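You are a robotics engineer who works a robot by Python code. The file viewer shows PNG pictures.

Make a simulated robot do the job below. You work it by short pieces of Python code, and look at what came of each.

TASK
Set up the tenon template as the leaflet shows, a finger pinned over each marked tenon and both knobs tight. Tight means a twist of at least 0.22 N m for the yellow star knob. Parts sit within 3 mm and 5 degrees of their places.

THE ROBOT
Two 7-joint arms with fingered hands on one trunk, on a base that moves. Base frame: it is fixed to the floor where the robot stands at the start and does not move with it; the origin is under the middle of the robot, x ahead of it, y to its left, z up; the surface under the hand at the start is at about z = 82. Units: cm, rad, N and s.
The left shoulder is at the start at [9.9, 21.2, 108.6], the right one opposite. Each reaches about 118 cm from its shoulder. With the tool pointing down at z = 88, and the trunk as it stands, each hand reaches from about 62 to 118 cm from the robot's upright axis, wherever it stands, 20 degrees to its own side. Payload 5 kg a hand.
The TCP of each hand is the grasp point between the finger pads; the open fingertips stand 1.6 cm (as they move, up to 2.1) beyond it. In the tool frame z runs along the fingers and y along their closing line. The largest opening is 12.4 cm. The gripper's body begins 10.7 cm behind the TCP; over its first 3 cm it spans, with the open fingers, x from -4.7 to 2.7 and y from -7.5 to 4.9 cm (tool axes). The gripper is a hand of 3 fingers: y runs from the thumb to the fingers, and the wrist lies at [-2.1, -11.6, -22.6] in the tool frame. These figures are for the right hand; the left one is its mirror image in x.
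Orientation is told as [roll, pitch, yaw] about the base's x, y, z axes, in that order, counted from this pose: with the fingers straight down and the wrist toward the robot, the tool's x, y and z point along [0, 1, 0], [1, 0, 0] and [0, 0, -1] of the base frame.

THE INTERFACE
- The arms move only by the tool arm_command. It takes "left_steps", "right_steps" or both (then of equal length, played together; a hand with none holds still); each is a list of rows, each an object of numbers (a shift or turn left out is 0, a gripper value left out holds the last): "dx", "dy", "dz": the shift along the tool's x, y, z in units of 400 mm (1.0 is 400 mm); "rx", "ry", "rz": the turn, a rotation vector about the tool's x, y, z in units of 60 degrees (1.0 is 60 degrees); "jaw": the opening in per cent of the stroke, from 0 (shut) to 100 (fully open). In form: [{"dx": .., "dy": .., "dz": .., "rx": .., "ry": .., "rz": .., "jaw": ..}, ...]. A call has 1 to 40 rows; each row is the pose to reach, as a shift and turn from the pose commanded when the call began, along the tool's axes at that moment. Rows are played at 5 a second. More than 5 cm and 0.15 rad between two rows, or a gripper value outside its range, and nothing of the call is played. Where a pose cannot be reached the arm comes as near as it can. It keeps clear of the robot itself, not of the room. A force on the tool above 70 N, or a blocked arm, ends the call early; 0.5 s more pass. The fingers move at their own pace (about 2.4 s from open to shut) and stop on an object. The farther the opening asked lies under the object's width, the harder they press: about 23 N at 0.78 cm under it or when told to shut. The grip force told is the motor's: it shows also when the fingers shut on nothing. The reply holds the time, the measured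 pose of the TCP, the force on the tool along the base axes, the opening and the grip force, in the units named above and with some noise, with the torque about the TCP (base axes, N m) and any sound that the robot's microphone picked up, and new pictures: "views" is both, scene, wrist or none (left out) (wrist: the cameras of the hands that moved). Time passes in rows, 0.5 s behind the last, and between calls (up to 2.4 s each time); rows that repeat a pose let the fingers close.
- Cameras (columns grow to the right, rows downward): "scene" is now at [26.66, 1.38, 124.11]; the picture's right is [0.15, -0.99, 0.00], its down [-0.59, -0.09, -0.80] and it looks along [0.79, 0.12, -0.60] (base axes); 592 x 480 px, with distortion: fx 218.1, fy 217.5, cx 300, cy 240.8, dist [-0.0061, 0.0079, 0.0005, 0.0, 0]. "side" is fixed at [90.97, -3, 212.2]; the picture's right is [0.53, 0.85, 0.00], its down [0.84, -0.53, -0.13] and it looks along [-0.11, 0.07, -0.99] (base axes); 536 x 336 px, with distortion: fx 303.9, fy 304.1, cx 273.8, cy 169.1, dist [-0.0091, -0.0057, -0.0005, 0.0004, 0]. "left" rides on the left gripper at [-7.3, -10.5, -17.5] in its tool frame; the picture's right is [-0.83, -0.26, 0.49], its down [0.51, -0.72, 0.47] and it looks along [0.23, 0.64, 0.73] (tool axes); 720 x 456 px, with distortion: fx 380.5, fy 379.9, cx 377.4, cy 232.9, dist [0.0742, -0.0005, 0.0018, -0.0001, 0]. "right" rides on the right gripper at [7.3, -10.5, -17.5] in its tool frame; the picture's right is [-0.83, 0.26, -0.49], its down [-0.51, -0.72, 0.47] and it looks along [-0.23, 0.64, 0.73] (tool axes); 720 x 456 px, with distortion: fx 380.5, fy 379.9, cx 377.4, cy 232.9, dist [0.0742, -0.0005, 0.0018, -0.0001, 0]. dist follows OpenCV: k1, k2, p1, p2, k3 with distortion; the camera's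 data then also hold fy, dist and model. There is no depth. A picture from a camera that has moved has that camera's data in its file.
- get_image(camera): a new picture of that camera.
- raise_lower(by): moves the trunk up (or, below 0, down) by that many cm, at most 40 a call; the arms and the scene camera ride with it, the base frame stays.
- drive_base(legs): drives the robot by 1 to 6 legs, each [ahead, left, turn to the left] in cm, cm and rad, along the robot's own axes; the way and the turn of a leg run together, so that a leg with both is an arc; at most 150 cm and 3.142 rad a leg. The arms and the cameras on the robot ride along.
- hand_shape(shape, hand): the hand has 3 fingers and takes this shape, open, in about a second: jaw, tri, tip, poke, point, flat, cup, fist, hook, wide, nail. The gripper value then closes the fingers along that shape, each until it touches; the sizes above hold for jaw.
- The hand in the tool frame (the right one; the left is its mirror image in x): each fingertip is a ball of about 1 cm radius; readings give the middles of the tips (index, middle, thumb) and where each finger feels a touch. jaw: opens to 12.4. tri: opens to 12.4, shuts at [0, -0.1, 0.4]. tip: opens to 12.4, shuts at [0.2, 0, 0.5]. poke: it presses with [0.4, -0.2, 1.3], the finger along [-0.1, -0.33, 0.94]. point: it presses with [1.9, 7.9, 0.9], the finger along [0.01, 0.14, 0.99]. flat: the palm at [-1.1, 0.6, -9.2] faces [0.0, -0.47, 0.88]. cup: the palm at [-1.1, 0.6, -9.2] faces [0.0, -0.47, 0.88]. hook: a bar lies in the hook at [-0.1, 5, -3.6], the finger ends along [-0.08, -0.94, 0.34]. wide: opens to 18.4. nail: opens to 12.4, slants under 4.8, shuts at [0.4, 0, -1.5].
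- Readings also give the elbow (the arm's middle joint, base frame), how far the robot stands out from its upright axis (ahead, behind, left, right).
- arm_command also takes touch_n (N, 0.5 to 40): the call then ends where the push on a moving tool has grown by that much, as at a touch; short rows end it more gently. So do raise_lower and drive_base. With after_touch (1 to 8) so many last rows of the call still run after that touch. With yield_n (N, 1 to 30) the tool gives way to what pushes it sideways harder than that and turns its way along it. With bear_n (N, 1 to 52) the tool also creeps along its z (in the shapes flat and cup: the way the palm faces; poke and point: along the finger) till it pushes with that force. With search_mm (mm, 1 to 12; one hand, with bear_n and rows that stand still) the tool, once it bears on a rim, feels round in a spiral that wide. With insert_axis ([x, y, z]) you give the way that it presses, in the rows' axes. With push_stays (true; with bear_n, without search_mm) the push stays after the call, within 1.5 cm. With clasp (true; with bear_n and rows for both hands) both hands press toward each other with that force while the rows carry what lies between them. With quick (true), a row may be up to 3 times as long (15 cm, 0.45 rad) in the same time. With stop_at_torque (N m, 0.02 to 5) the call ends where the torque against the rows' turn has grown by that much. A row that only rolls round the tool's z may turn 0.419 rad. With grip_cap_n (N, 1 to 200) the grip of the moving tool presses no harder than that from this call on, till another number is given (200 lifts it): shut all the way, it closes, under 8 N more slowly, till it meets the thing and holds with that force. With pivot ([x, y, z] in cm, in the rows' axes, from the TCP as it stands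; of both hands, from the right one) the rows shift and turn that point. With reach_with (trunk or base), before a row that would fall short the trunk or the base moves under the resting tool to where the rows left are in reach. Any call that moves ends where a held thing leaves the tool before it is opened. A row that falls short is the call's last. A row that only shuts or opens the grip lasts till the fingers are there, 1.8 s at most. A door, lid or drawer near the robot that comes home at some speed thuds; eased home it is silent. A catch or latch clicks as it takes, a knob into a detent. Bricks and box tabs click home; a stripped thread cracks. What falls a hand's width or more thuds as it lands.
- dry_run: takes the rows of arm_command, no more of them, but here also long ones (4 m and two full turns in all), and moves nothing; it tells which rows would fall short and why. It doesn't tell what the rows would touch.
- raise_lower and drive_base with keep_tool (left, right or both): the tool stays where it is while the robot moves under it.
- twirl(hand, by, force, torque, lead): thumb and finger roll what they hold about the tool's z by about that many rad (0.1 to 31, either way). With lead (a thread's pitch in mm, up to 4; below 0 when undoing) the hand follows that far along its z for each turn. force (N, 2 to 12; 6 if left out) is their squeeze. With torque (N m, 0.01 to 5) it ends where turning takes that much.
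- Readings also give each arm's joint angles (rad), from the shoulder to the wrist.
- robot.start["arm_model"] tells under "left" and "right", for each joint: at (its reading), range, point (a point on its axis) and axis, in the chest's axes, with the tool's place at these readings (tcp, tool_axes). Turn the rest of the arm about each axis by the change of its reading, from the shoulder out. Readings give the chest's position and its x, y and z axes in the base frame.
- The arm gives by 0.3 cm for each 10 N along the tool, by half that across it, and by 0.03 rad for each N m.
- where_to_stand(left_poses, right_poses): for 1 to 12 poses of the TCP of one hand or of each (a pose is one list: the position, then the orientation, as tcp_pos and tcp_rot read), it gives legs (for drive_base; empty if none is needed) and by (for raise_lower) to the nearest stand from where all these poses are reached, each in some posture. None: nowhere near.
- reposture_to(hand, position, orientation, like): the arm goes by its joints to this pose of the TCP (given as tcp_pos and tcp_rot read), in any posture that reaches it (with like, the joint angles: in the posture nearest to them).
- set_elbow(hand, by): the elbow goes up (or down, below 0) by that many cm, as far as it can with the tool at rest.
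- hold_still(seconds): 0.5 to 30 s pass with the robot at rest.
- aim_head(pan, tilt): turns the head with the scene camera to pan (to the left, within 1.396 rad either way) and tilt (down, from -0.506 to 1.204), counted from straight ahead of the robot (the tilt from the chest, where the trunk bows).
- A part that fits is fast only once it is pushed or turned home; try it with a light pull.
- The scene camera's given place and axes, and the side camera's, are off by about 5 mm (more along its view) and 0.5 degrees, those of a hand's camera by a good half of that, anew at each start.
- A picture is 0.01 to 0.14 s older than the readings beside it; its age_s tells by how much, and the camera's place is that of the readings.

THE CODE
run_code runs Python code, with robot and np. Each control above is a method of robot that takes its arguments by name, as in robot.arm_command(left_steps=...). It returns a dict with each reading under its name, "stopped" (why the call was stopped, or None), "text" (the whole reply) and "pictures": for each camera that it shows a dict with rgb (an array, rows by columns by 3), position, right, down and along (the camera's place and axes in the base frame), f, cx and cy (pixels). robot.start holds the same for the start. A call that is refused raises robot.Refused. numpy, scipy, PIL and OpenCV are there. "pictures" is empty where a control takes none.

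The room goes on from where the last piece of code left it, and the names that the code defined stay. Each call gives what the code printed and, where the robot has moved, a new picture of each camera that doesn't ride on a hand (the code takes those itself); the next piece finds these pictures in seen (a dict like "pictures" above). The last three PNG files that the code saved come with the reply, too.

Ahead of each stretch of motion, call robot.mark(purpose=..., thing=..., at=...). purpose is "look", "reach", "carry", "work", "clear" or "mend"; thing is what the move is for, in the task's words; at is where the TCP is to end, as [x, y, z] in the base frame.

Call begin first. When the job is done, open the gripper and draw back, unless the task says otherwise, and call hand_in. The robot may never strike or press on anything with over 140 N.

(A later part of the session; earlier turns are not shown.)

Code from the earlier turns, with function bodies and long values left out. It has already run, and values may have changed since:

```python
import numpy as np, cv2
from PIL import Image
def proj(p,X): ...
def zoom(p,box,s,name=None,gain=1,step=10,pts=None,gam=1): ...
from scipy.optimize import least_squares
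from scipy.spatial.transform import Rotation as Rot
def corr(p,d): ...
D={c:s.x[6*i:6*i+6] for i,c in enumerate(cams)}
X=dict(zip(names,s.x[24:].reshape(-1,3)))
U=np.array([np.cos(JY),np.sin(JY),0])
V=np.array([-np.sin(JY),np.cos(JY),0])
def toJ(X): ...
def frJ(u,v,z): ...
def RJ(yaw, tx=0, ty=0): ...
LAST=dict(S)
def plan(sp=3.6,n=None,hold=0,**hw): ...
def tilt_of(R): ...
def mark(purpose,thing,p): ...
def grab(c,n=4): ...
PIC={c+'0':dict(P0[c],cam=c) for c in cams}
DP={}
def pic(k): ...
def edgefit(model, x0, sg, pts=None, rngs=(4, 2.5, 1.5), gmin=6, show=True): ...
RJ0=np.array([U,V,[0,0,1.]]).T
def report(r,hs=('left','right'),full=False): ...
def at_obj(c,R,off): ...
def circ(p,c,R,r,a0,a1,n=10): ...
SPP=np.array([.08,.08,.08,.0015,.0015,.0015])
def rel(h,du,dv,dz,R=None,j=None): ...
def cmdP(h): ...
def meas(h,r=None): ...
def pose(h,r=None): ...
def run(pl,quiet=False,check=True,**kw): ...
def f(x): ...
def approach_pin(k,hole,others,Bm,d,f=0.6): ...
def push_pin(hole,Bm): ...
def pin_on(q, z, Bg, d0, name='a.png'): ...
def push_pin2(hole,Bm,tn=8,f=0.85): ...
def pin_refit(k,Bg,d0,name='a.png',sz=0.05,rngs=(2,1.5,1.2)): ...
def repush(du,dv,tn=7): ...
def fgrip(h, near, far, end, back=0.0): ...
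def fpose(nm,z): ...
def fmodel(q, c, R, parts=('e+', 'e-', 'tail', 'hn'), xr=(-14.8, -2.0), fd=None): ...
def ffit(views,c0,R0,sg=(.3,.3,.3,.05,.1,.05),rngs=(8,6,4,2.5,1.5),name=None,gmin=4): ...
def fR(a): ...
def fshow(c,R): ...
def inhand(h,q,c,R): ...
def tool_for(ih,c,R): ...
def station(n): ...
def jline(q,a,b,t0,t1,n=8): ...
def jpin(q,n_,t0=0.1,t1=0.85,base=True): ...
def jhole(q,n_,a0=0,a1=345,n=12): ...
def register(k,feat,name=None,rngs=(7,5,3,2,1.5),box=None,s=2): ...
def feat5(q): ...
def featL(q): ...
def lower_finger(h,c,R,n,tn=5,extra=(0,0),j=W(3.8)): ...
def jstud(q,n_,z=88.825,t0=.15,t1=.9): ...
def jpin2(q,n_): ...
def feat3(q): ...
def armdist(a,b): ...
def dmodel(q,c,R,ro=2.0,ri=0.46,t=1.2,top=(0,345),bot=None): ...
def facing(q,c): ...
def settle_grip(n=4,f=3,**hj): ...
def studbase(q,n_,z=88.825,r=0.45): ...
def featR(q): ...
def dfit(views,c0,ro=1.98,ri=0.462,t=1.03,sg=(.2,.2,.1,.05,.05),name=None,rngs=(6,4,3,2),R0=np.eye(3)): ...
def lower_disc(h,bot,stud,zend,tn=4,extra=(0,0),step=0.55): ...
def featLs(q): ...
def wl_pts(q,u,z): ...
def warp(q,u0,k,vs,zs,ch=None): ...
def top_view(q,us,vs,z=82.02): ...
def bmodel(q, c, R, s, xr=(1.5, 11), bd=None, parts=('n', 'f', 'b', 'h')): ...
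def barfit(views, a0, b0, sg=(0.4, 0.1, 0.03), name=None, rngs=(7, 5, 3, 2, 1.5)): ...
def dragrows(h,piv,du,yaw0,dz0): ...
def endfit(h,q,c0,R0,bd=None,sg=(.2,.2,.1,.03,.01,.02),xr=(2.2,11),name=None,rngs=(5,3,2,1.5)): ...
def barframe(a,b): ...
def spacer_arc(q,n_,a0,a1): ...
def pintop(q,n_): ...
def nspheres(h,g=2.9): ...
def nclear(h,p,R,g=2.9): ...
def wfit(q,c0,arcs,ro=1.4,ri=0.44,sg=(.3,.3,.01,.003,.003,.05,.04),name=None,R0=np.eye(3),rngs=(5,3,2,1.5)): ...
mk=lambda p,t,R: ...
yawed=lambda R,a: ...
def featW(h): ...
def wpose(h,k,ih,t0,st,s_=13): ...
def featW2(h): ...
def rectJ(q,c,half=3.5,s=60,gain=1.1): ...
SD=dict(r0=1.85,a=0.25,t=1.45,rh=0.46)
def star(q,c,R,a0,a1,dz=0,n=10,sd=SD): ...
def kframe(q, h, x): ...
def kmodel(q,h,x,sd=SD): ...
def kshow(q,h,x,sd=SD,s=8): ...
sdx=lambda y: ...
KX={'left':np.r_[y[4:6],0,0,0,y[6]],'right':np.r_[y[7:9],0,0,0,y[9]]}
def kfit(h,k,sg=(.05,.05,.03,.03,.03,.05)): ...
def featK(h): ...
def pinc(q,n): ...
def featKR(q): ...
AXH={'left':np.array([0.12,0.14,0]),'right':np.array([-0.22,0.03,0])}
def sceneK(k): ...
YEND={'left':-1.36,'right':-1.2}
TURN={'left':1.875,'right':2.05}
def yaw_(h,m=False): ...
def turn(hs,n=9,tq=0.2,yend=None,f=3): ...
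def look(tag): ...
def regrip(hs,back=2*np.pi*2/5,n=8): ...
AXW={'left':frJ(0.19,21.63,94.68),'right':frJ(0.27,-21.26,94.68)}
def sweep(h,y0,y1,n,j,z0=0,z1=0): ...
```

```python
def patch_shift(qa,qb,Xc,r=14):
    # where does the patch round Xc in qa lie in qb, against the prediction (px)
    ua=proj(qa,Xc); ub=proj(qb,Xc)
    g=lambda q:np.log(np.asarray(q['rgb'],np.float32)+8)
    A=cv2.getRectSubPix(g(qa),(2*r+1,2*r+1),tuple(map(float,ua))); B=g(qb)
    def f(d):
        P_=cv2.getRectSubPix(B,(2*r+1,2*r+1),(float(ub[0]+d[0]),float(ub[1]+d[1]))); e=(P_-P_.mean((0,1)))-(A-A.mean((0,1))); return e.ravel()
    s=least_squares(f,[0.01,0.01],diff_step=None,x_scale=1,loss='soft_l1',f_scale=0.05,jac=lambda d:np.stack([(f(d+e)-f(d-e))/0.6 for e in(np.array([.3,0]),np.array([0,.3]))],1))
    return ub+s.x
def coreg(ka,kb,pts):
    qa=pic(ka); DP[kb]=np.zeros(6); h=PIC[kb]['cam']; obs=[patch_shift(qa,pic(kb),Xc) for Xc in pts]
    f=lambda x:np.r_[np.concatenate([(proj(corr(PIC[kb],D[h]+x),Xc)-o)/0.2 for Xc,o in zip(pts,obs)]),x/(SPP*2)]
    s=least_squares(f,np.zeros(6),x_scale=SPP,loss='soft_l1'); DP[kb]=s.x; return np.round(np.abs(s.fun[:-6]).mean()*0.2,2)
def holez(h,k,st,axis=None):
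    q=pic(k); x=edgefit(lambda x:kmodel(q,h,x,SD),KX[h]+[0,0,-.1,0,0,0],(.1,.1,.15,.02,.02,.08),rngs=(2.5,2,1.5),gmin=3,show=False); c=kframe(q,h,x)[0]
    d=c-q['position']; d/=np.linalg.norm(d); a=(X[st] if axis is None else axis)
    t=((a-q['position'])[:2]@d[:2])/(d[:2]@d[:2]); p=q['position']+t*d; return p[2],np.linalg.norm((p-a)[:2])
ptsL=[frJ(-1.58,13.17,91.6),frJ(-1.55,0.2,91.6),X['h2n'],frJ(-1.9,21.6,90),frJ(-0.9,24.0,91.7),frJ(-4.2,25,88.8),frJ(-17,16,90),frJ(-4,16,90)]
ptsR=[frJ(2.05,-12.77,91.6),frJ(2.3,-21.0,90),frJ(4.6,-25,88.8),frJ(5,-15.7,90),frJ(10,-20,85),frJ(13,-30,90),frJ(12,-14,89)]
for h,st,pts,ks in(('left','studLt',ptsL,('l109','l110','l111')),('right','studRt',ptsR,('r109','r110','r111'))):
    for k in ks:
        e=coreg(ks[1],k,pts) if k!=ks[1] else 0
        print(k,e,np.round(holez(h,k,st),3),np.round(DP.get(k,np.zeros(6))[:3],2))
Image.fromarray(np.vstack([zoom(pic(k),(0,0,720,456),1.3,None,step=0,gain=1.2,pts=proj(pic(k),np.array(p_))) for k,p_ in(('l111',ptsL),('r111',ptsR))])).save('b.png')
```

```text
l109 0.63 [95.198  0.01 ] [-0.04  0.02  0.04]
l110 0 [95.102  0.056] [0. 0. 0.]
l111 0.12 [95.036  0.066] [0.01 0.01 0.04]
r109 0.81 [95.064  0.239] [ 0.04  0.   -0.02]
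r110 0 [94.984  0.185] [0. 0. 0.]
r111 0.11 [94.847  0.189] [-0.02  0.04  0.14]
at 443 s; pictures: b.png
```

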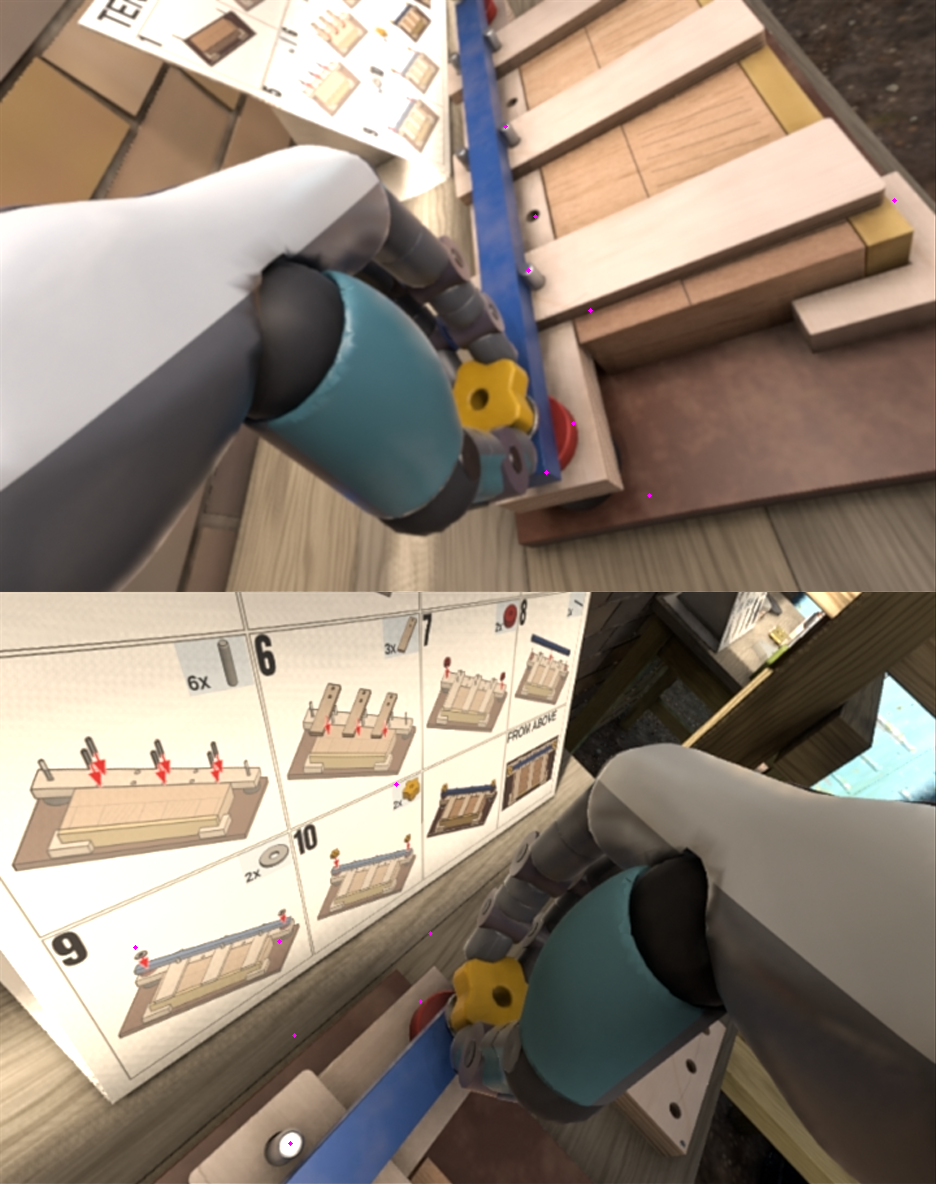

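```python
def regrip(hs,back=2*np.pi*2/5,n=8):
    pl={}
    for h in hs:
        p,R=pose(h); y=yaw_(h); b=back[h] if isinstance(back,dict) else back
        sw=sweep(h,y,y+b,n,42); pl[h]=[(p,R,42)]+sw[:-1]+[(sw[-1][0],sw[-1][1],0)]
    return run(pl,quiet=True)
def turn(hs,n=9,tq=0.2,yend=None,f=2):
    y0={h:yaw_(h) for h in hs}; yend=yend or YEND
    r=run({h:sweep(h,y0[h],yend[h],n,0) for h in hs},quiet=True,bear_n=f,stop_at_torque=tq)
    for h in hs:
        TURN[h]+=y0[h]-yaw_(h,True); print('  ',h,'turns %.2f'%(TURN[h]/6.283),'z',LAST[h+'_tcp_pos'][2],'F',LAST[h+'_contact_force'],'T',LAST[h+'_ft_torque'],'gap',LAST[h+'_finger_gap'],'t',LAST['clock'])
    return r
AXW={'left':frJ(0.17,21.62,94.65),'right':frJ(0.26,-21.26,94.62)}
for i in range(4):
    regrip(('left','right')); print('regrip t',LAST['clock'],[(LAST[h+'_finger_gap'],LAST[h+'_grip_force'],round(LAST[h+'_tcp_pos'][2],2)) for h in AXW])
    r=turn(('left','right'))
    if r.get('stopped'): break
    for h in AXW: AXW[h][2]-=0.05
look('112')
if not r.get('stopped'):
    for h,st,pts in(('left','studLt',ptsL),('right','studRt',ptsR)):
        e=coreg(h[0]+'111',h[0]+'112',pts); print(h,e,np.round(holez(h,h[0]+'112',st),3))
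```

```text
regrip t 446.9 [(3.9, 0.1, 94.76), (4.36, 0.1, 94.69)]
   left turns 1.91 z 94.69 F [2.0, -1.9, 1.3] T [-0.06, -0.06, 0.08] gap 2.25 t 449.6
   right turns 1.91 z 94.48 F [-0.8, -0.7, 4.1] T [-0.04, 0.02, 0.03] gap 2.58 t 449.6
regrip t 454.1 [(3.13, 11.8, 94.56), (3.08, 12.7, 94.45)]
   left turns 2.31 z 94.5 F [-3.8, 4.9, 1.7] T [0.04, -0.02, 0.04] gap 2.87 t 456.7
   right turns 2.31 z 94.31 F [-2.3, -3.2, 2.2] T [-0.01, 0.01, 0.01] gap 2.73 t 456.7
regrip t 462.0 [(3.06, 15.6, 94.45), (2.61, 10.4, 94.5)]
   left turns 2.71 z 94.41 F [-1.7, 0.8, 2.0] T [0.01, 0.03, 0.02] gap 2.56 t 464.5
   right turns 2.71 z 94.49 F [-3.4, -1.7, 1.9] T [0.0, 0.03, 0.05] gap 2.28 t 464.5
regrip t 468.7 [(3.73, 0.0, 94.55), (3.82, 0.1, 94.52)]
   left turns 3.11 z 94.34 F [-3.1, 3.2, 1.6] T [0.0, 0.0, 0.02] gap 2.95 t 471.3
   right turns 3.11 z 94.31 F [-1.3, 0.5, 3.5] T [-0.03, 0.02, 0.05] gap 2.77 t 471.3
res [('le', 0.2), ('le', -0.1), ('le', -0.06), ('le', 0.02)]
left dx [-0.087  0.056 -0.205  0.004 -0.001 -0.075] top [ 0.063 21.611 94.891] axis [-0.005 -0.002  1.   ] bottom [ 0.075 21.617 92.391]
res [('ri', -0.08), ('ri', 0.03), ('ri', -0.3), ('ri', -0.02)]
right dx [ 0.069  0.06  -0.266  0.012 -0.009 -0.015] top [  0.205 -21.212  94.737] axis [ 0.007 -0.014  1.   ] bottom [  0.189 -21.178  92.237]
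turns {'left': 3.11, 'right': 3.11}
left 0.07 [94.854  0.054]
right 0.18 [94.696  0.183]
at 471 s; pictures: scene, side, a.png, b.png
```

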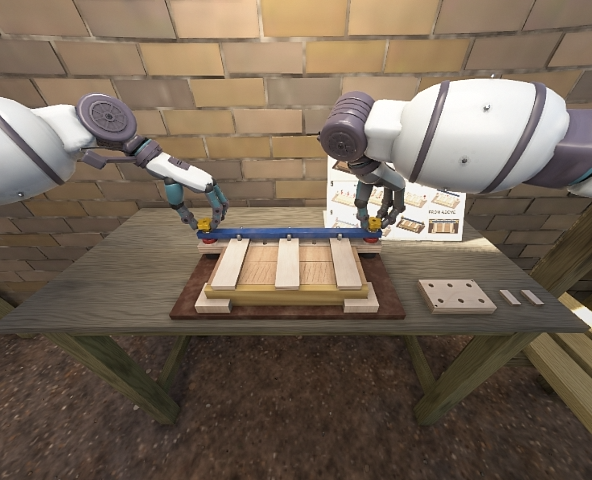

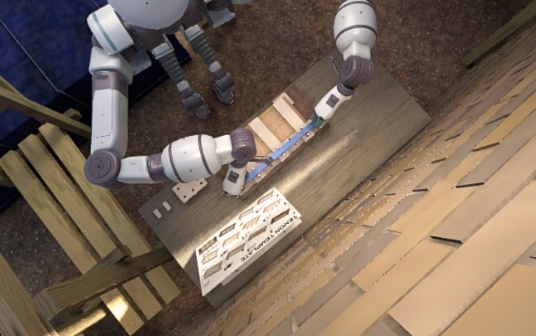

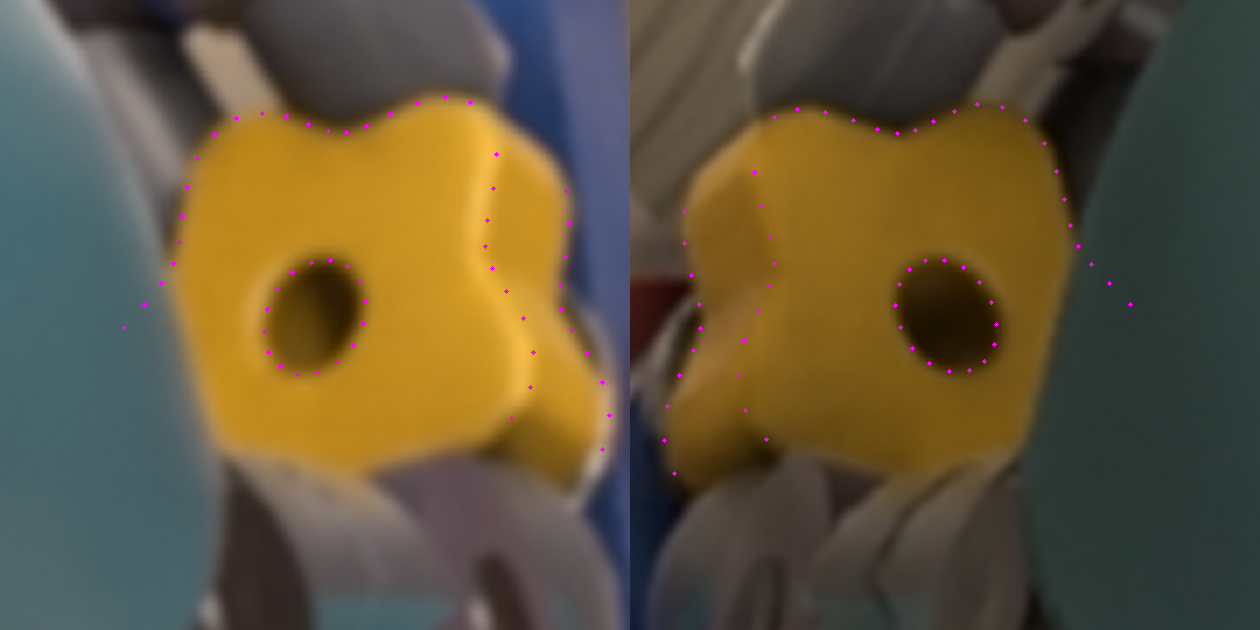

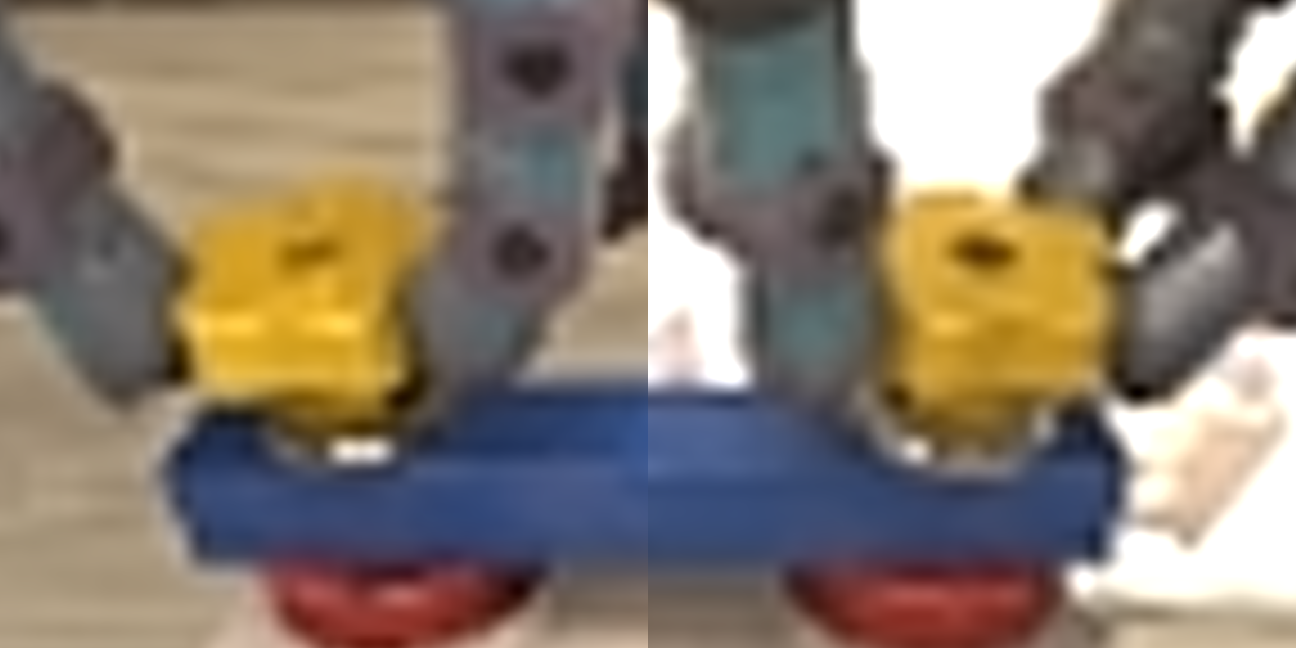

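```python
def regrip(hs,back=2*np.pi*2/5,n=8,**kw):
    pl={}
    for h in hs:
        p,R=pose(h); y=yaw_(h); b=back[h] if isinstance(back,dict) else back
        sw=sweep(h,y,y+b,n,42); pl[h]=[(p,R,42)]+sw[:-1]+[(sw[-1][0],sw[-1][1],0)]*2
    return run(pl,quiet=True,**kw)
AXW={'left':frJ(0.15,21.64,94.48),'right':frJ(0.26,-21.26,94.45)}
for i in range(4):
    regrip(('left','right'),grip_cap_n=12); print('regrip t',LAST['clock'],[(LAST[h+'_finger_gap'],LAST[h+'_grip_force'],round(LAST[h+'_tcp_pos'][2],2)) for h in AXW])
    r=turn(('left','right'),n=10 if i<2 else 12,tq=0.14)
    if r.get('stopped'): break
    for h in AXW: AXW[h][2]-=0.05
look('113')
if not r.get('stopped'):
    for h,st,pts in(('left','studLt',ptsL),('right','studRt',ptsR)):
        e=coreg(h[0]+'112',h[0]+'113',pts); print(h,e,np.round(holez(h,h[0]+'113',st),3))
```

```text
regrip t 476.0 [(3.67, 0.1, 94.57), (3.6, 0.0, 94.43)]
   left turns 3.51 z 94.41 F [0.3, 0.0, 2.4] T [-0.06, 0.01, 0.02] gap 2.64 t 478.7
   right turns 3.51 z 94.24 F [-2.0, -3.6, 0.7] T [-0.04, 0.01, 0.02] gap 2.67 t 478.7
regrip t 482.9 [(3.4, 0.1, 94.49), (3.67, 0.0, 94.41)]
   left turns 3.91 z 94.49 F [4.8, -3.0, 2.6] T [0.0, -0.05, 0.04] gap 2.2 t 485.6
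   right turns 3.91 z 94.13 F [-5.0, -3.6, 1.5] T [-0.02, -0.02, 0.05] gap 2.62 t 485.6
regrip t 489.8 [(3.85, 0.0, 94.45), (3.4, 0.1, 94.36)]
STOPPED: stopped in row 11 (right hand): the torque grew by the amount asked; the commanded pose is now the measured one
left J [ 0.03 21.73 94.3 ] yaw,tx,ty [-0.89  -0.004  0.007] F [-3.6, -2.0, 3.1] T [-0.01, 0.02, 0.17] gap 2.55 grip 12.2
   q [2.36, 1.297, -1.562, 1.962, 1.712, -1.052, -0.086] elbJ [-38.  61. 111.] tips [[-0.83, 2.25, 0.47], [1.59, 2.29, 0.37], [-0.2, -2.46, 0.44]] touch [[-0.56, 1.63, 0.47], [0.96, 1.98, 0.46], [0.24, -1.7, 0.38]]
right J [  0.36 -21.26  94.13] yaw,tx,ty [-0.723  0.003  0.014] F [-4.9, -4.0, 0.9] T [-0.01, 0.09, 0.19] gap 2.79 grip 12.4
   q [2.316, 0.644, -1.522, 1.932, 1.063, -1.805, 1.778] elbJ [-31. -54. 113.] tips [[0.91, 2.32, 0.45], [-1.64, 1.84, 0.44], [-0.15, -2.66, 0.36]] touch [[0.36, 1.92, 0.48], [-1.49, 1.15, 0.53], [0.19, -1.87, 0.3]]
t 492.7
   left turns 4.24 z 94.3 F [-3.6, -2.0, 3.1] T [-0.01, 0.02, 0.17] gap 2.55 t 492.7
   right turns 4.24 z 94.13 F [-4.9, -4.0, 0.9] T [-0.01, 0.09, 0.19] gap 2.79 t 492.7
res [('le', 0.11), ('le', -0.09), ('le', -0.03), ('le', -0.12)]
left dx [-0.085 -0.004 -0.01  -0.005 -0.007 -0.116] top [ 0.328 21.606 94.501] axis [-0.007  0.005  1.   ] bottom [ 0.345 21.593 92.001]
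res [('ri', -0.05), ('ri', -0.16), ('ri', -0.1), ('ri', -0.12)]
right dx [ 0.107 -0.027 -0.043 -0.008 -0.024 -0.152] top [  0.227 -21.289  94.601] axis [0.004 0.012 1.   ] bottom [  0.216 -21.32   92.101]
turns {'left': 4.24, 'right': 4.24}
at 493 s; pictures: scene, side, a.png, b.png
```

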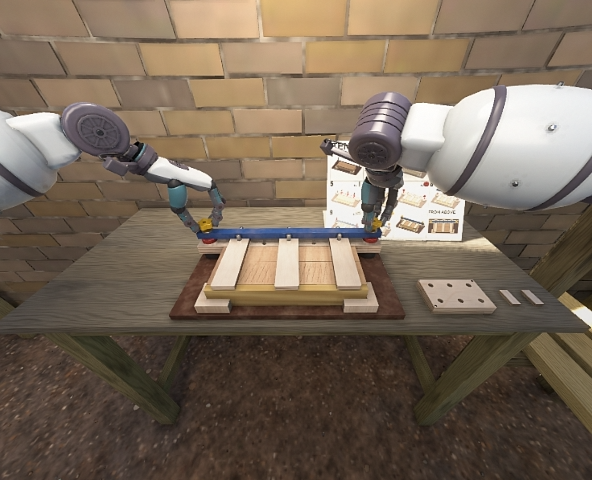

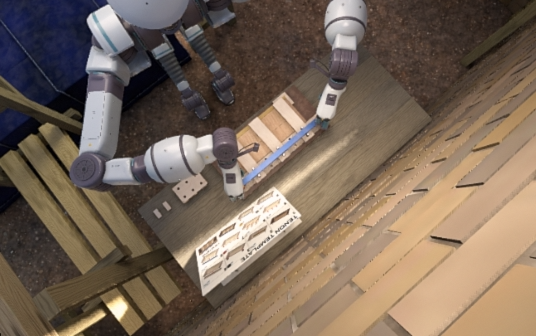

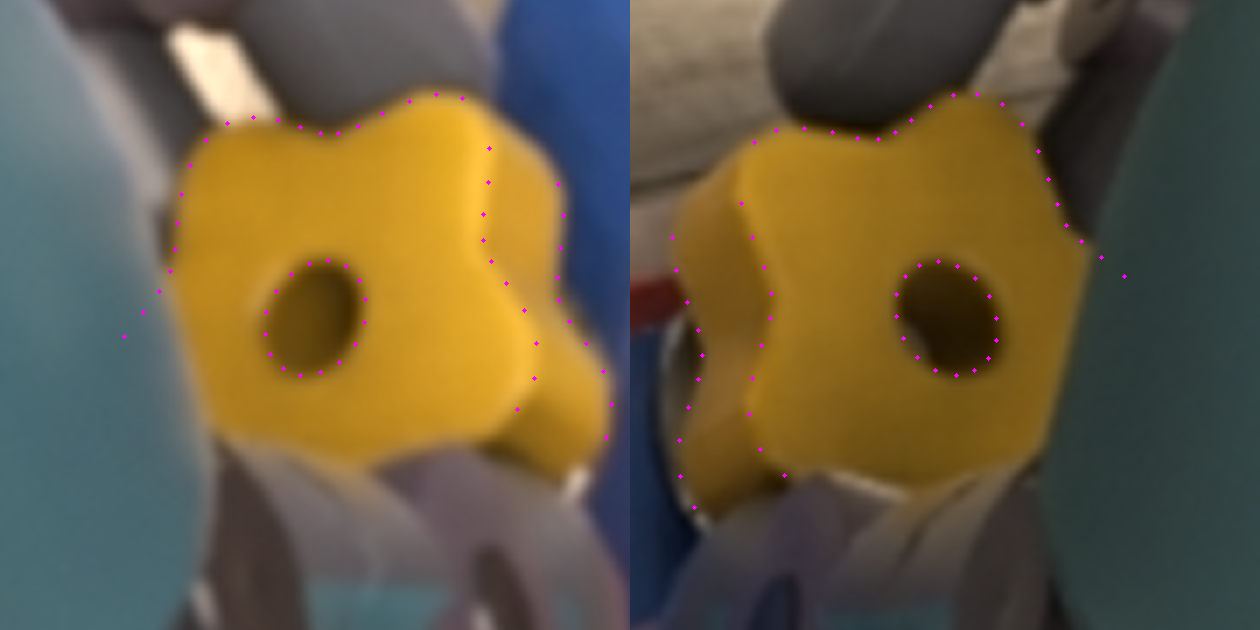

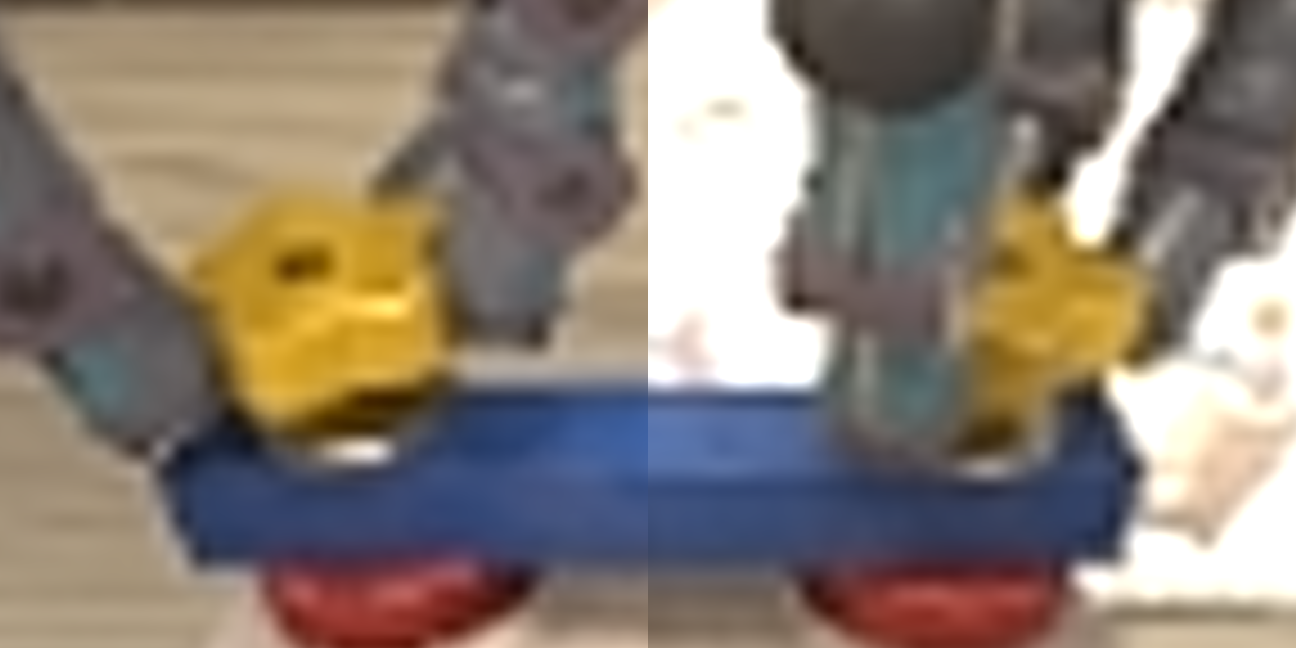

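```python
def tighten(hs,da,tq,step=0.05):
    n=int(round(da/step)); pl={}
    for h in hs:
        p,R=pose(h); y=yaw_(h); c=p+R@AXH[h]; c=c+0.5*np.r_[(AXW[h]-c)[:2],0]
        pl[h]=[(at_obj(c,RJ(y-step*i),AXH[h]),RJ(y-step*i),0) for i in range(0,n+1)]
    y0={h:yaw_(h,True) for h in hs}
    r=run(pl,stop_at_torque=tq,grip_cap_n=30)
    for h in hs: TURN[h]+=y0[h]-yaw_(h,True); print(h,'turned %.2f'%(y0[h]-yaw_(h,True)))
    return r
mark('work','yellow star knob',AXW['left'])
tighten(('left','right'),0.5,0.17)
Ts=[robot.get_image(camera='left') for i in range(4)]
for h in('left','right'): print(h,[t.get(h+'_ft_torque') for t in Ts])
look('114')
```

```text
left J [-0.08 21.88 94.34] yaw,tx,ty [-1.378 -0.006  0.002] F [1.3, -0.6, 0.7] T [-0.03, 0.01, 0.54] gap 2.5 grip 22.6
   q [2.314, 1.229, -1.52, 1.796, 2.051, -1.199, -0.71] elbJ [-35.  60. 110.] tips [[-0.87, 2.22, 0.5], [1.73, 2.3, 0.45], [-0.27, -2.25, 0.27]] touch [[-0.64, 1.54, 0.51], [1.0, 2.05, 0.43], [0.11, -1.62, 0.25]]
right J [  0.34 -21.33  94.13] yaw,tx,ty [-1.214  0.     0.   ] F [-1.5, -0.9, -0.3] T [-0.06, -0.02, 0.53] gap 2.55 grip 22.9
   q [2.569, 0.496, -1.848, 1.796, 1.379, -1.845, 2.271] elbJ [-29. -48. 123.] tips [[0.95, 2.32, 0.49], [-1.54, 1.91, 0.48], [-0.14, -2.54, 0.4]] touch [[0.4, 1.92, 0.48], [-1.44, 1.17, 0.49], [0.21, -1.89, 0.36]]
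t 496.2
left turned 0.49
right turned 0.49
left [None, None, None, None]
right [None, None, None, None]
res [('le', 0.12), ('le', -0.06), ('le', -0.18), ('le', -0.13)]
left dx [-0.101  0.037 -0.076 -0.006 -0.014 -0.151] top [ 0.322 21.547 94.637] axis [0.01  0.015 1.   ] bottom [ 0.297 21.509 92.137]
res [('ri', -0.06), ('ri', -0.08), ('ri', -0.21), ('ri', -0.18)]
right dx [ 0.089 -0.007 -0.074  0.01  -0.014 -0.155] top [  0.104 -21.321  94.499] axis [ 0.019 -0.002  1.   ] bottom [  0.056 -21.318  92.   ]
turns {'left': 4.31, 'right': 4.31}
at 496 s; pictures: scene, side, a.png, b.png
```

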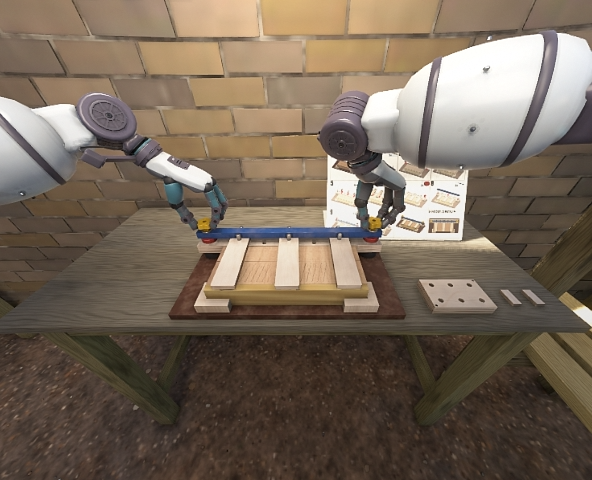

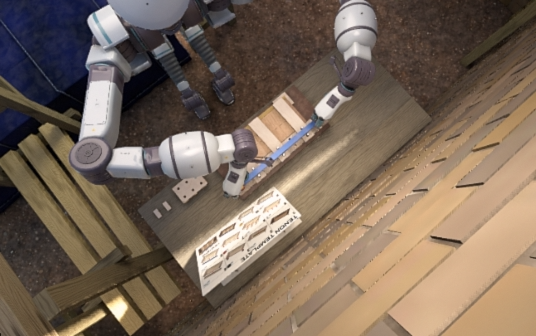

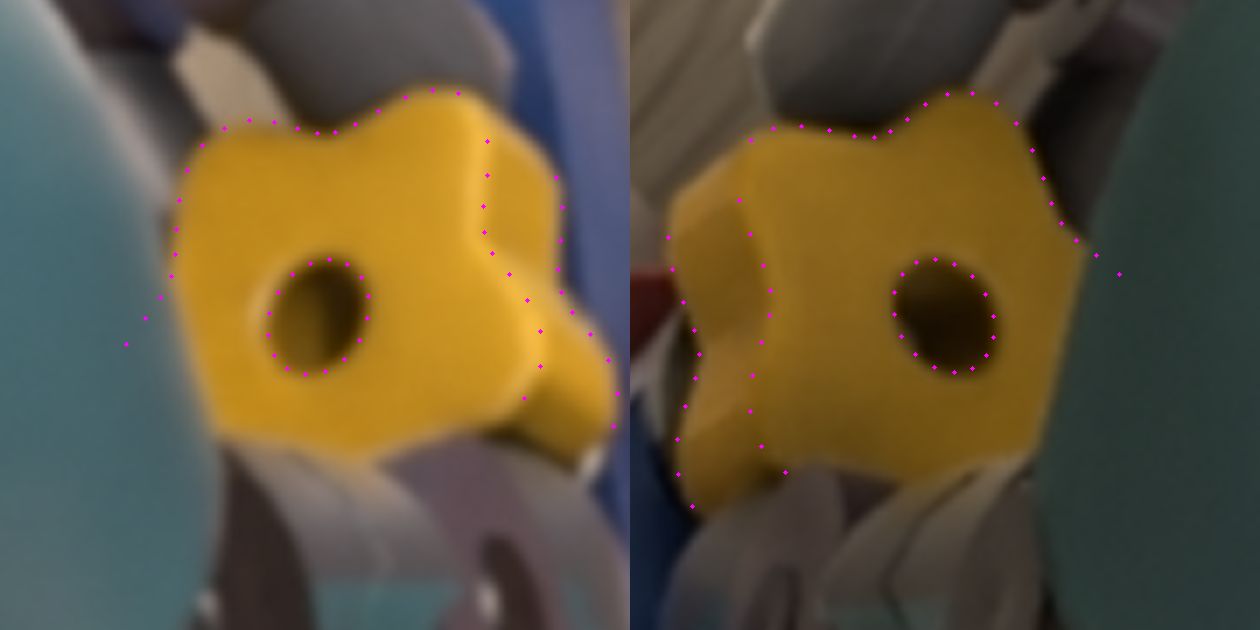

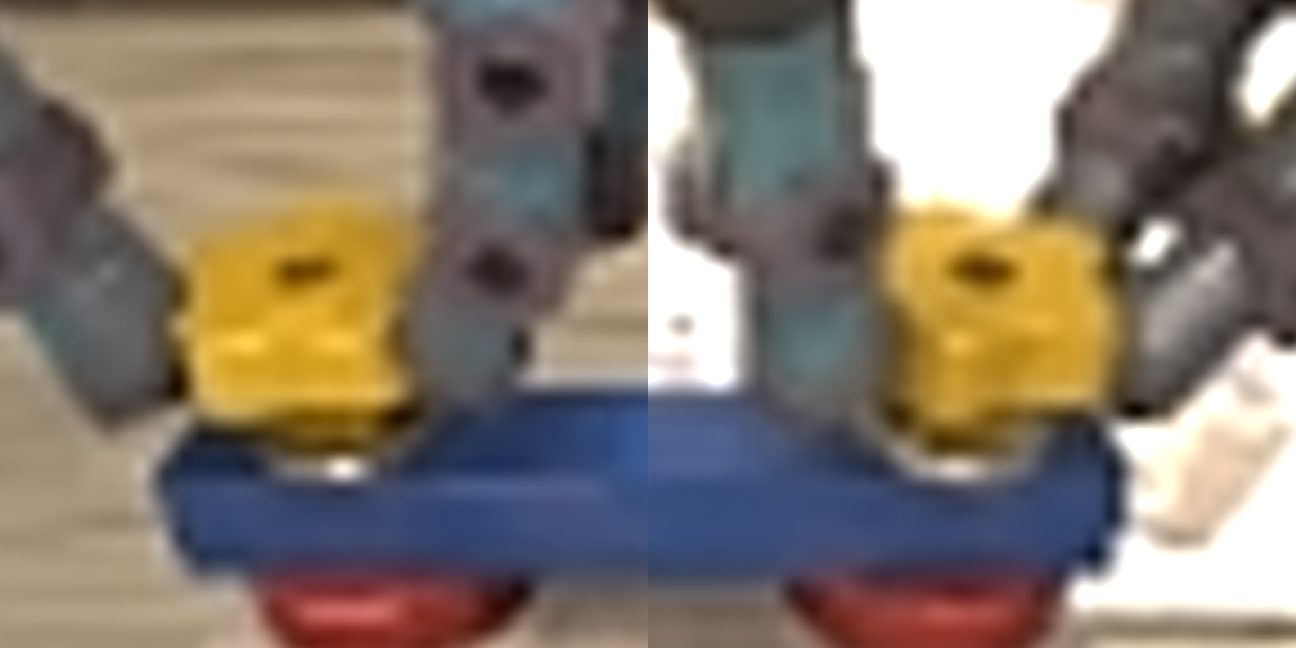

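```python
print(LAST.get('text','')[-900:])
EL=frJ(-13,30,106); ER=frJ(-13,-30,106)
pl=plan(sp=3.6,left=[rel('left',0,0,3,j=45),(frJ(-3,23.5,102),RJ(-1.05),70),(EL,RJ(-0.4),100)],
        right=[rel('right',0,0,3,j=45),(frJ(-3,-23,102),RJ(-0.8),70),(ER,RJ(0.1),100)])
for h in pl:
    p,R=pose(h); pl[h]=[(p,R,45)]+[(a,b,max(c,45)) for a,b,c in pl[h]]
    print(h,[(np.round(toJ(p),1).tolist(),round(float(tilt_of(R)[0]),2),round(j)) for p,R,j in pl[h]])
mark('clear','yellow star knob',EL)
run(pl)
for c_,k in(('left','l115'),('right','r115'),('scene','s115'),('side','t115')): PIC[k]=grab(c_,6)
Image.fromarray(np.vstack([zoom(pic(k),(0,0,720,456),1.5,None,step=0,gain=1.1) for k in('l115','r115')])).save('b.png')
zoom(PIC['s115'],(155,200,425,335),5,'a.png',step=0)
```

```text
.56, 65.2, 110.14]
right_tcp_pos: [76.36, -9.99, 94.13]
right_tcp_rot: [0.0, 0.0, -1.07]
right_contact_force: [-1.5, -0.9, -0.3]
right_ft_torque: [-0.06, -0.02, 0.53]
right_finger_gap: 2.55
right_grip_force: 22.9
right_shape: jaw
right_fingertips: [[0.95, 2.32, 0.49], [-1.54, 1.91, 0.48], [-0.14, -2.54, 0.4]]
right_touch: [[0.4, 1.92, 0.48], [-1.44, 1.17, 0.49], [0.21, -1.89, 0.36]]
right_joint angles: [2.569, 0.496, -1.848, 1.796, 1.379, -1.845, 2.271]
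right_elbow: [51.2, -40.91, 122.65]
left joints allow a turn about the tool's z of: [2.443, -3.491]
right joints allow a turn about the tool's z of: [1.222, -4.887]
trunk travel left (down, up): [-27.1, 29.2]
robot x, y, heading: [-0.02, -0.08, 0.0]
stands out: [81.3, 29.8, 73.0, 49.1]
chest position: [8.32, -0.01, 109.28]
chest axes: [[0.8049, 0.0001, -0.5934], [-0.0001, 1.0, 0.0001], [0.5934, 0.0, 0.8049]]
head pan, tilt: [0.154, 0.644]
left [([0.1, 21.7, 94.3], -1.39, 45), ([0.1, 21.7, 94.7], -1.39, 45), ([0.1, 21.7, 96.1], -1.39, 45), ([-0.1, 21.8, 98.3], -1.37, 52), ([-0.9, 22.3, 100.0], -1.28, 60), ([-1.7, 22.8, 100.9], -1.18, 65), ([-2.7, 23.3, 101.7], -1.08, 68), ([-3.8, 24.0, 102.6], -0.98, 74), ([-5.0, 24.7, 103.4], -0.89, 79), ([-6.3, 25.6, 104.2], -0.79, 84), ([-7.8, 26.5, 104.8], -0.69, 89), ([-9.4, 27.6, 105.4], -0.59, 93), ([-10.9, 28.6, 105.7], -0.51, 96), ([-12.1, 29.4, 105.9], -0.45, 99), ([-12.8, 29.8, 106.0], -0.41, 100), ([-13.0, 30.0, 106.0], -0.4, 100)]
right [([0.5, -21.2, 94.1], -1.23, 45), ([0.5, -21.2, 94.7], -1.23, 45), ([0.5, -21.2, 96.5], -1.23, 45), ([0.0, -21.5, 99.1], -1.17, 57), ([-1.0, -22.0, 100.4], -1.04, 63), ([-2.0, -22.5, 101.3], -0.91, 66), ([-3.1, -23.1, 102.1], -0.79, 71), ([-4.3, -23.8, 102.9], -0.66, 76), ([-5.6, -24.6, 103.7], -0.53, 81), ([-6.9, -25.5, 104.5], -0.41, 86), ([-8.3, -26.5, 105.1], -0.28, 90), ([-9.8, -27.6, 105.6], -0.15, 94), ([-11.2, -28.6, 105.9], -0.04, 97), ([-12.2, -29.4, 106.0], 0.04, 99), ([-12.8, -29.8, 106.0], 0.08, 100), ([-13.0, -30.0, 106.0], 0.1, 100)]
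left J [-13.15  30.05 106.1 ] yaw,tx,ty [-0.397 -0.006 -0.002] F [0.4, -0.5, -0.9] T [-0.05, 0.0, 0.0] gap 11.53 grip 0.1
   q [2.546, 1.567, -1.395, 2.248, 1.62, -1.386, 0.464] elbJ [-51.  66. 110.] tips [[-0.71, 6.64, 0.5], [1.47, 6.91, 0.46], [0.0, -7.03, 0.35]] touch None
right J [-13.02 -29.93 105.96] yaw,tx,ty [0.102 0.001 0.001] F [-0.7, -1.0, 0.6] T [0.0, 0.01, -0.02] gap 11.49 grip 0.0
   q [2.616, 1.119, -1.552, 2.199, 1.461, -1.354, 0.88] elbJ [-51. -67. 118.] tips [[0.88, 6.86, 0.3], [-1.6, 6.97, 0.47], [0.03, -7.08, 0.17]] touch None
t 501.1
at 501 s; pictures: scene, side, b.png, a.png
```

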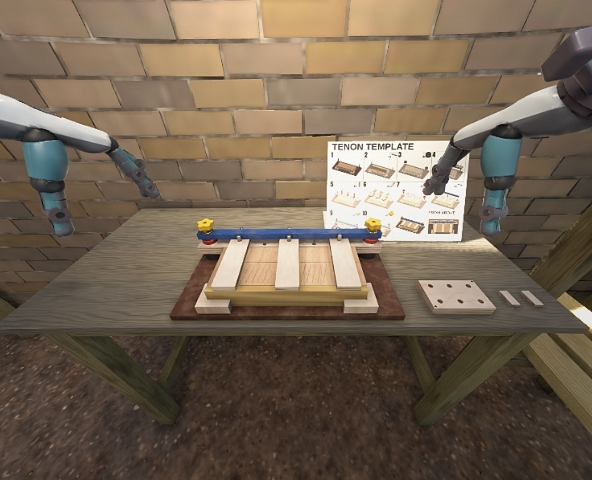

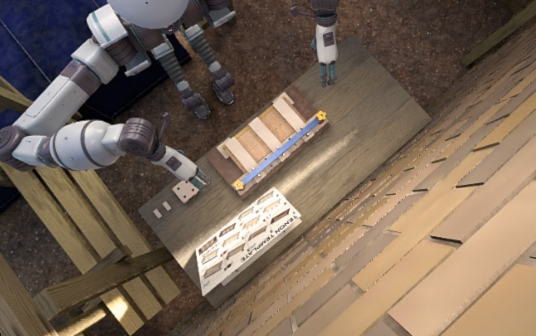

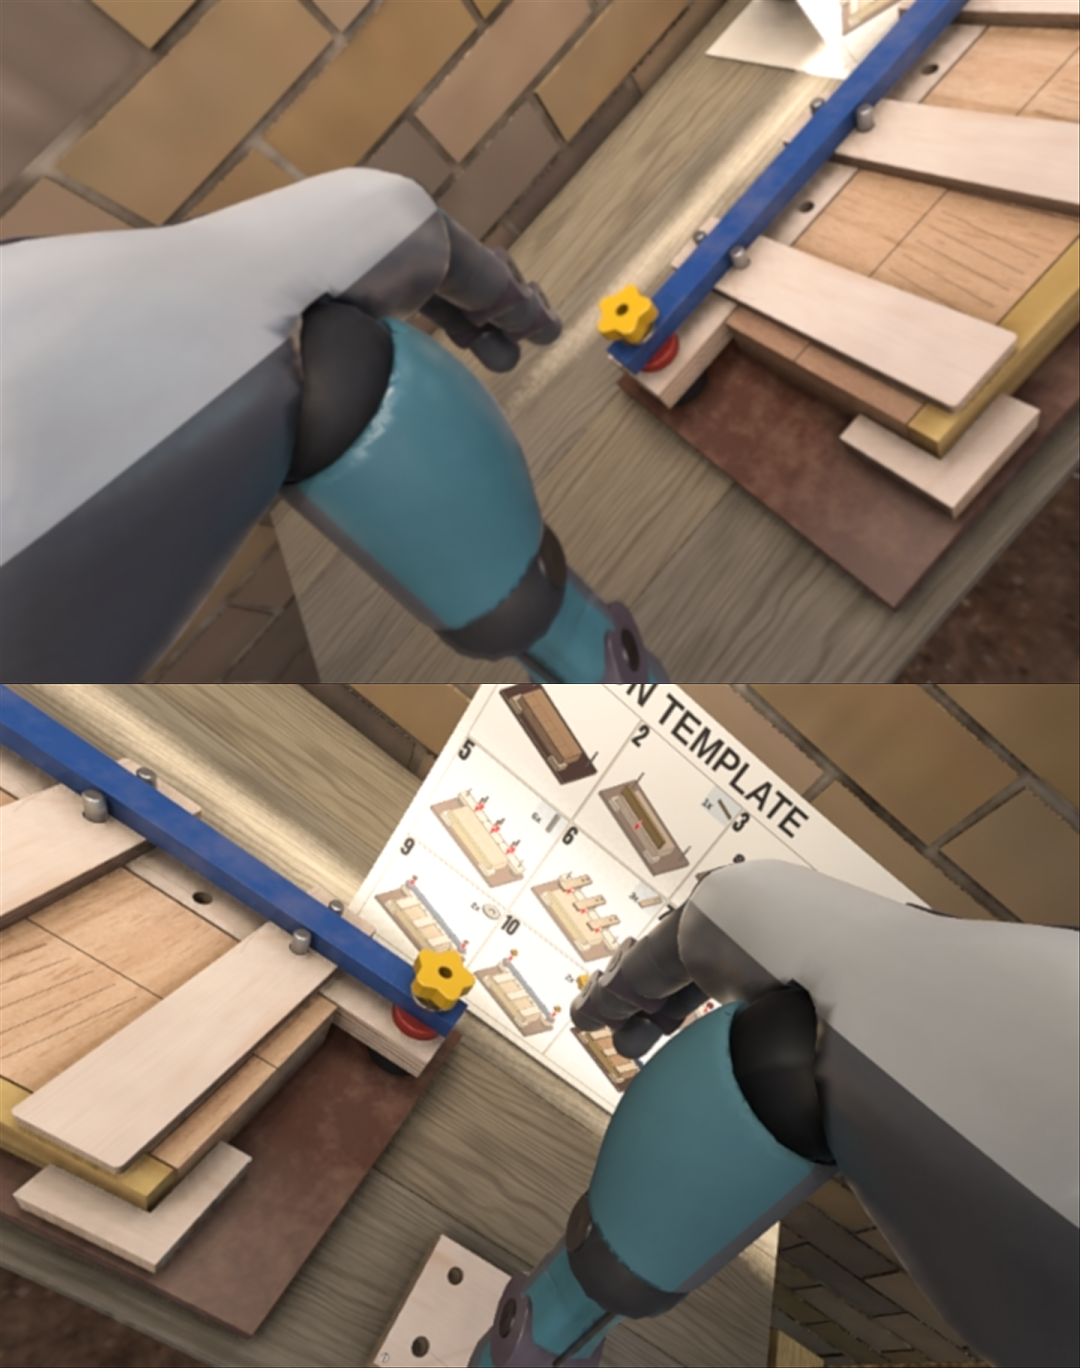

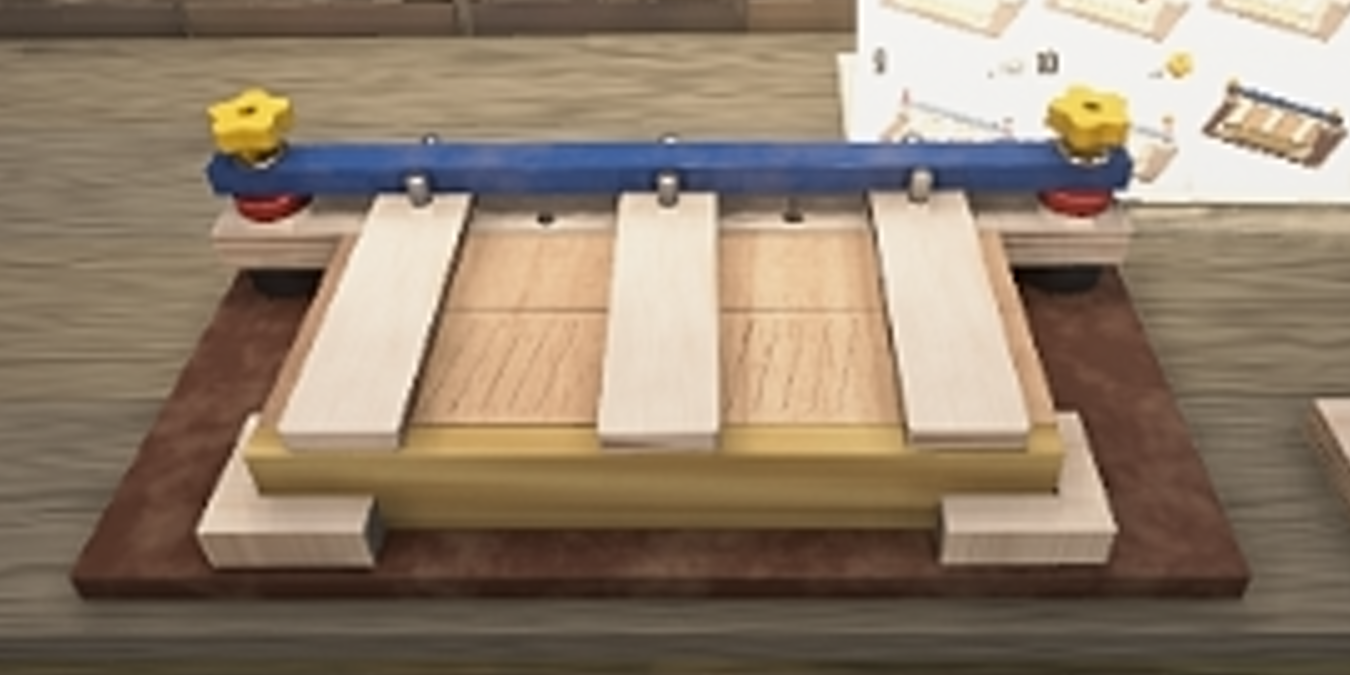

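```python
def rectR(q,z,u0,u1,v0,v1,s=22):
    us=np.arange(u1,u0,-1/s); vs=np.arange(v1,v0,-1/s); VV,UU=np.meshgrid(vs,us)
    Pw=frJ(0,0,z)[None,None]+UU[...,None]*U+VV[...,None]*V
    uv=proj(q,Pw.reshape(-1,3)).reshape(len(us),len(vs),2).astype(np.float32)
    im=np.clip(cv2.remap(np.asarray(q['rgb'],np.float32),uv[...,0],uv[...,1],cv2.INTER_CUBIC),0,255).astype(np.uint8).copy()
    for vc in(13.17,0.2,-12.77):
        for dv in(-2.5,2.5):
            x=int((v1-vc-dv)*s)
            for y in range(0,len(us),14): cv2.circle(im,(x,y),1,(255,0,255),-1)
    return im
Image.fromarray(np.vstack([rectR(pic('s115'),90.03,-21,6,-27,27),np.hstack([rectR(pic('l115'),90.03,-21,6,0,27),rectR(pic('r115'),90.03,-21,6,-27,0)])[:,:1188]])).save('a.png')
ims=[]
for k,st,pn in(('l115','studLt',('h1n','h1f','h3n','h3f')),('r115','studRt',('h5n','h5f','h3n','h3f'))):
    q=pic(k); pts=np.vstack([proj(q,pintop(q,n)[1]) for n in pn]+[proj(q,circ(q,np.r_[X[st][:2],94.5],RJ0,0.46,0,6.28,10)[1])])
    box=np.r_[pts.min(0)-30,pts.max(0)+45]; im=zoom(q,box,2.6,None,step=0,pts=pts); ims.append(cv2.resize(im,(740,int(740*im.shape[0]/im.shape[1]))))
hh=max(i.shape[0] for i in ims); Image.fromarray(np.hstack([np.pad(i,((0,hh-i.shape[0]),(0,0),(0,0))) for i in ims])).save('b.png')
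s0=robot.start['pictures']['side']['rgb']; s1=PIC['t115']['rgb']
Image.fromarray(np.hstack([zoom(np.asarray(s,float),(130,70,380,310),2.8,None,step=0) for s in(s0,s1)])).save('c.png')
```

```text
at 501 s; pictures: a.png, b.png, c.png
```

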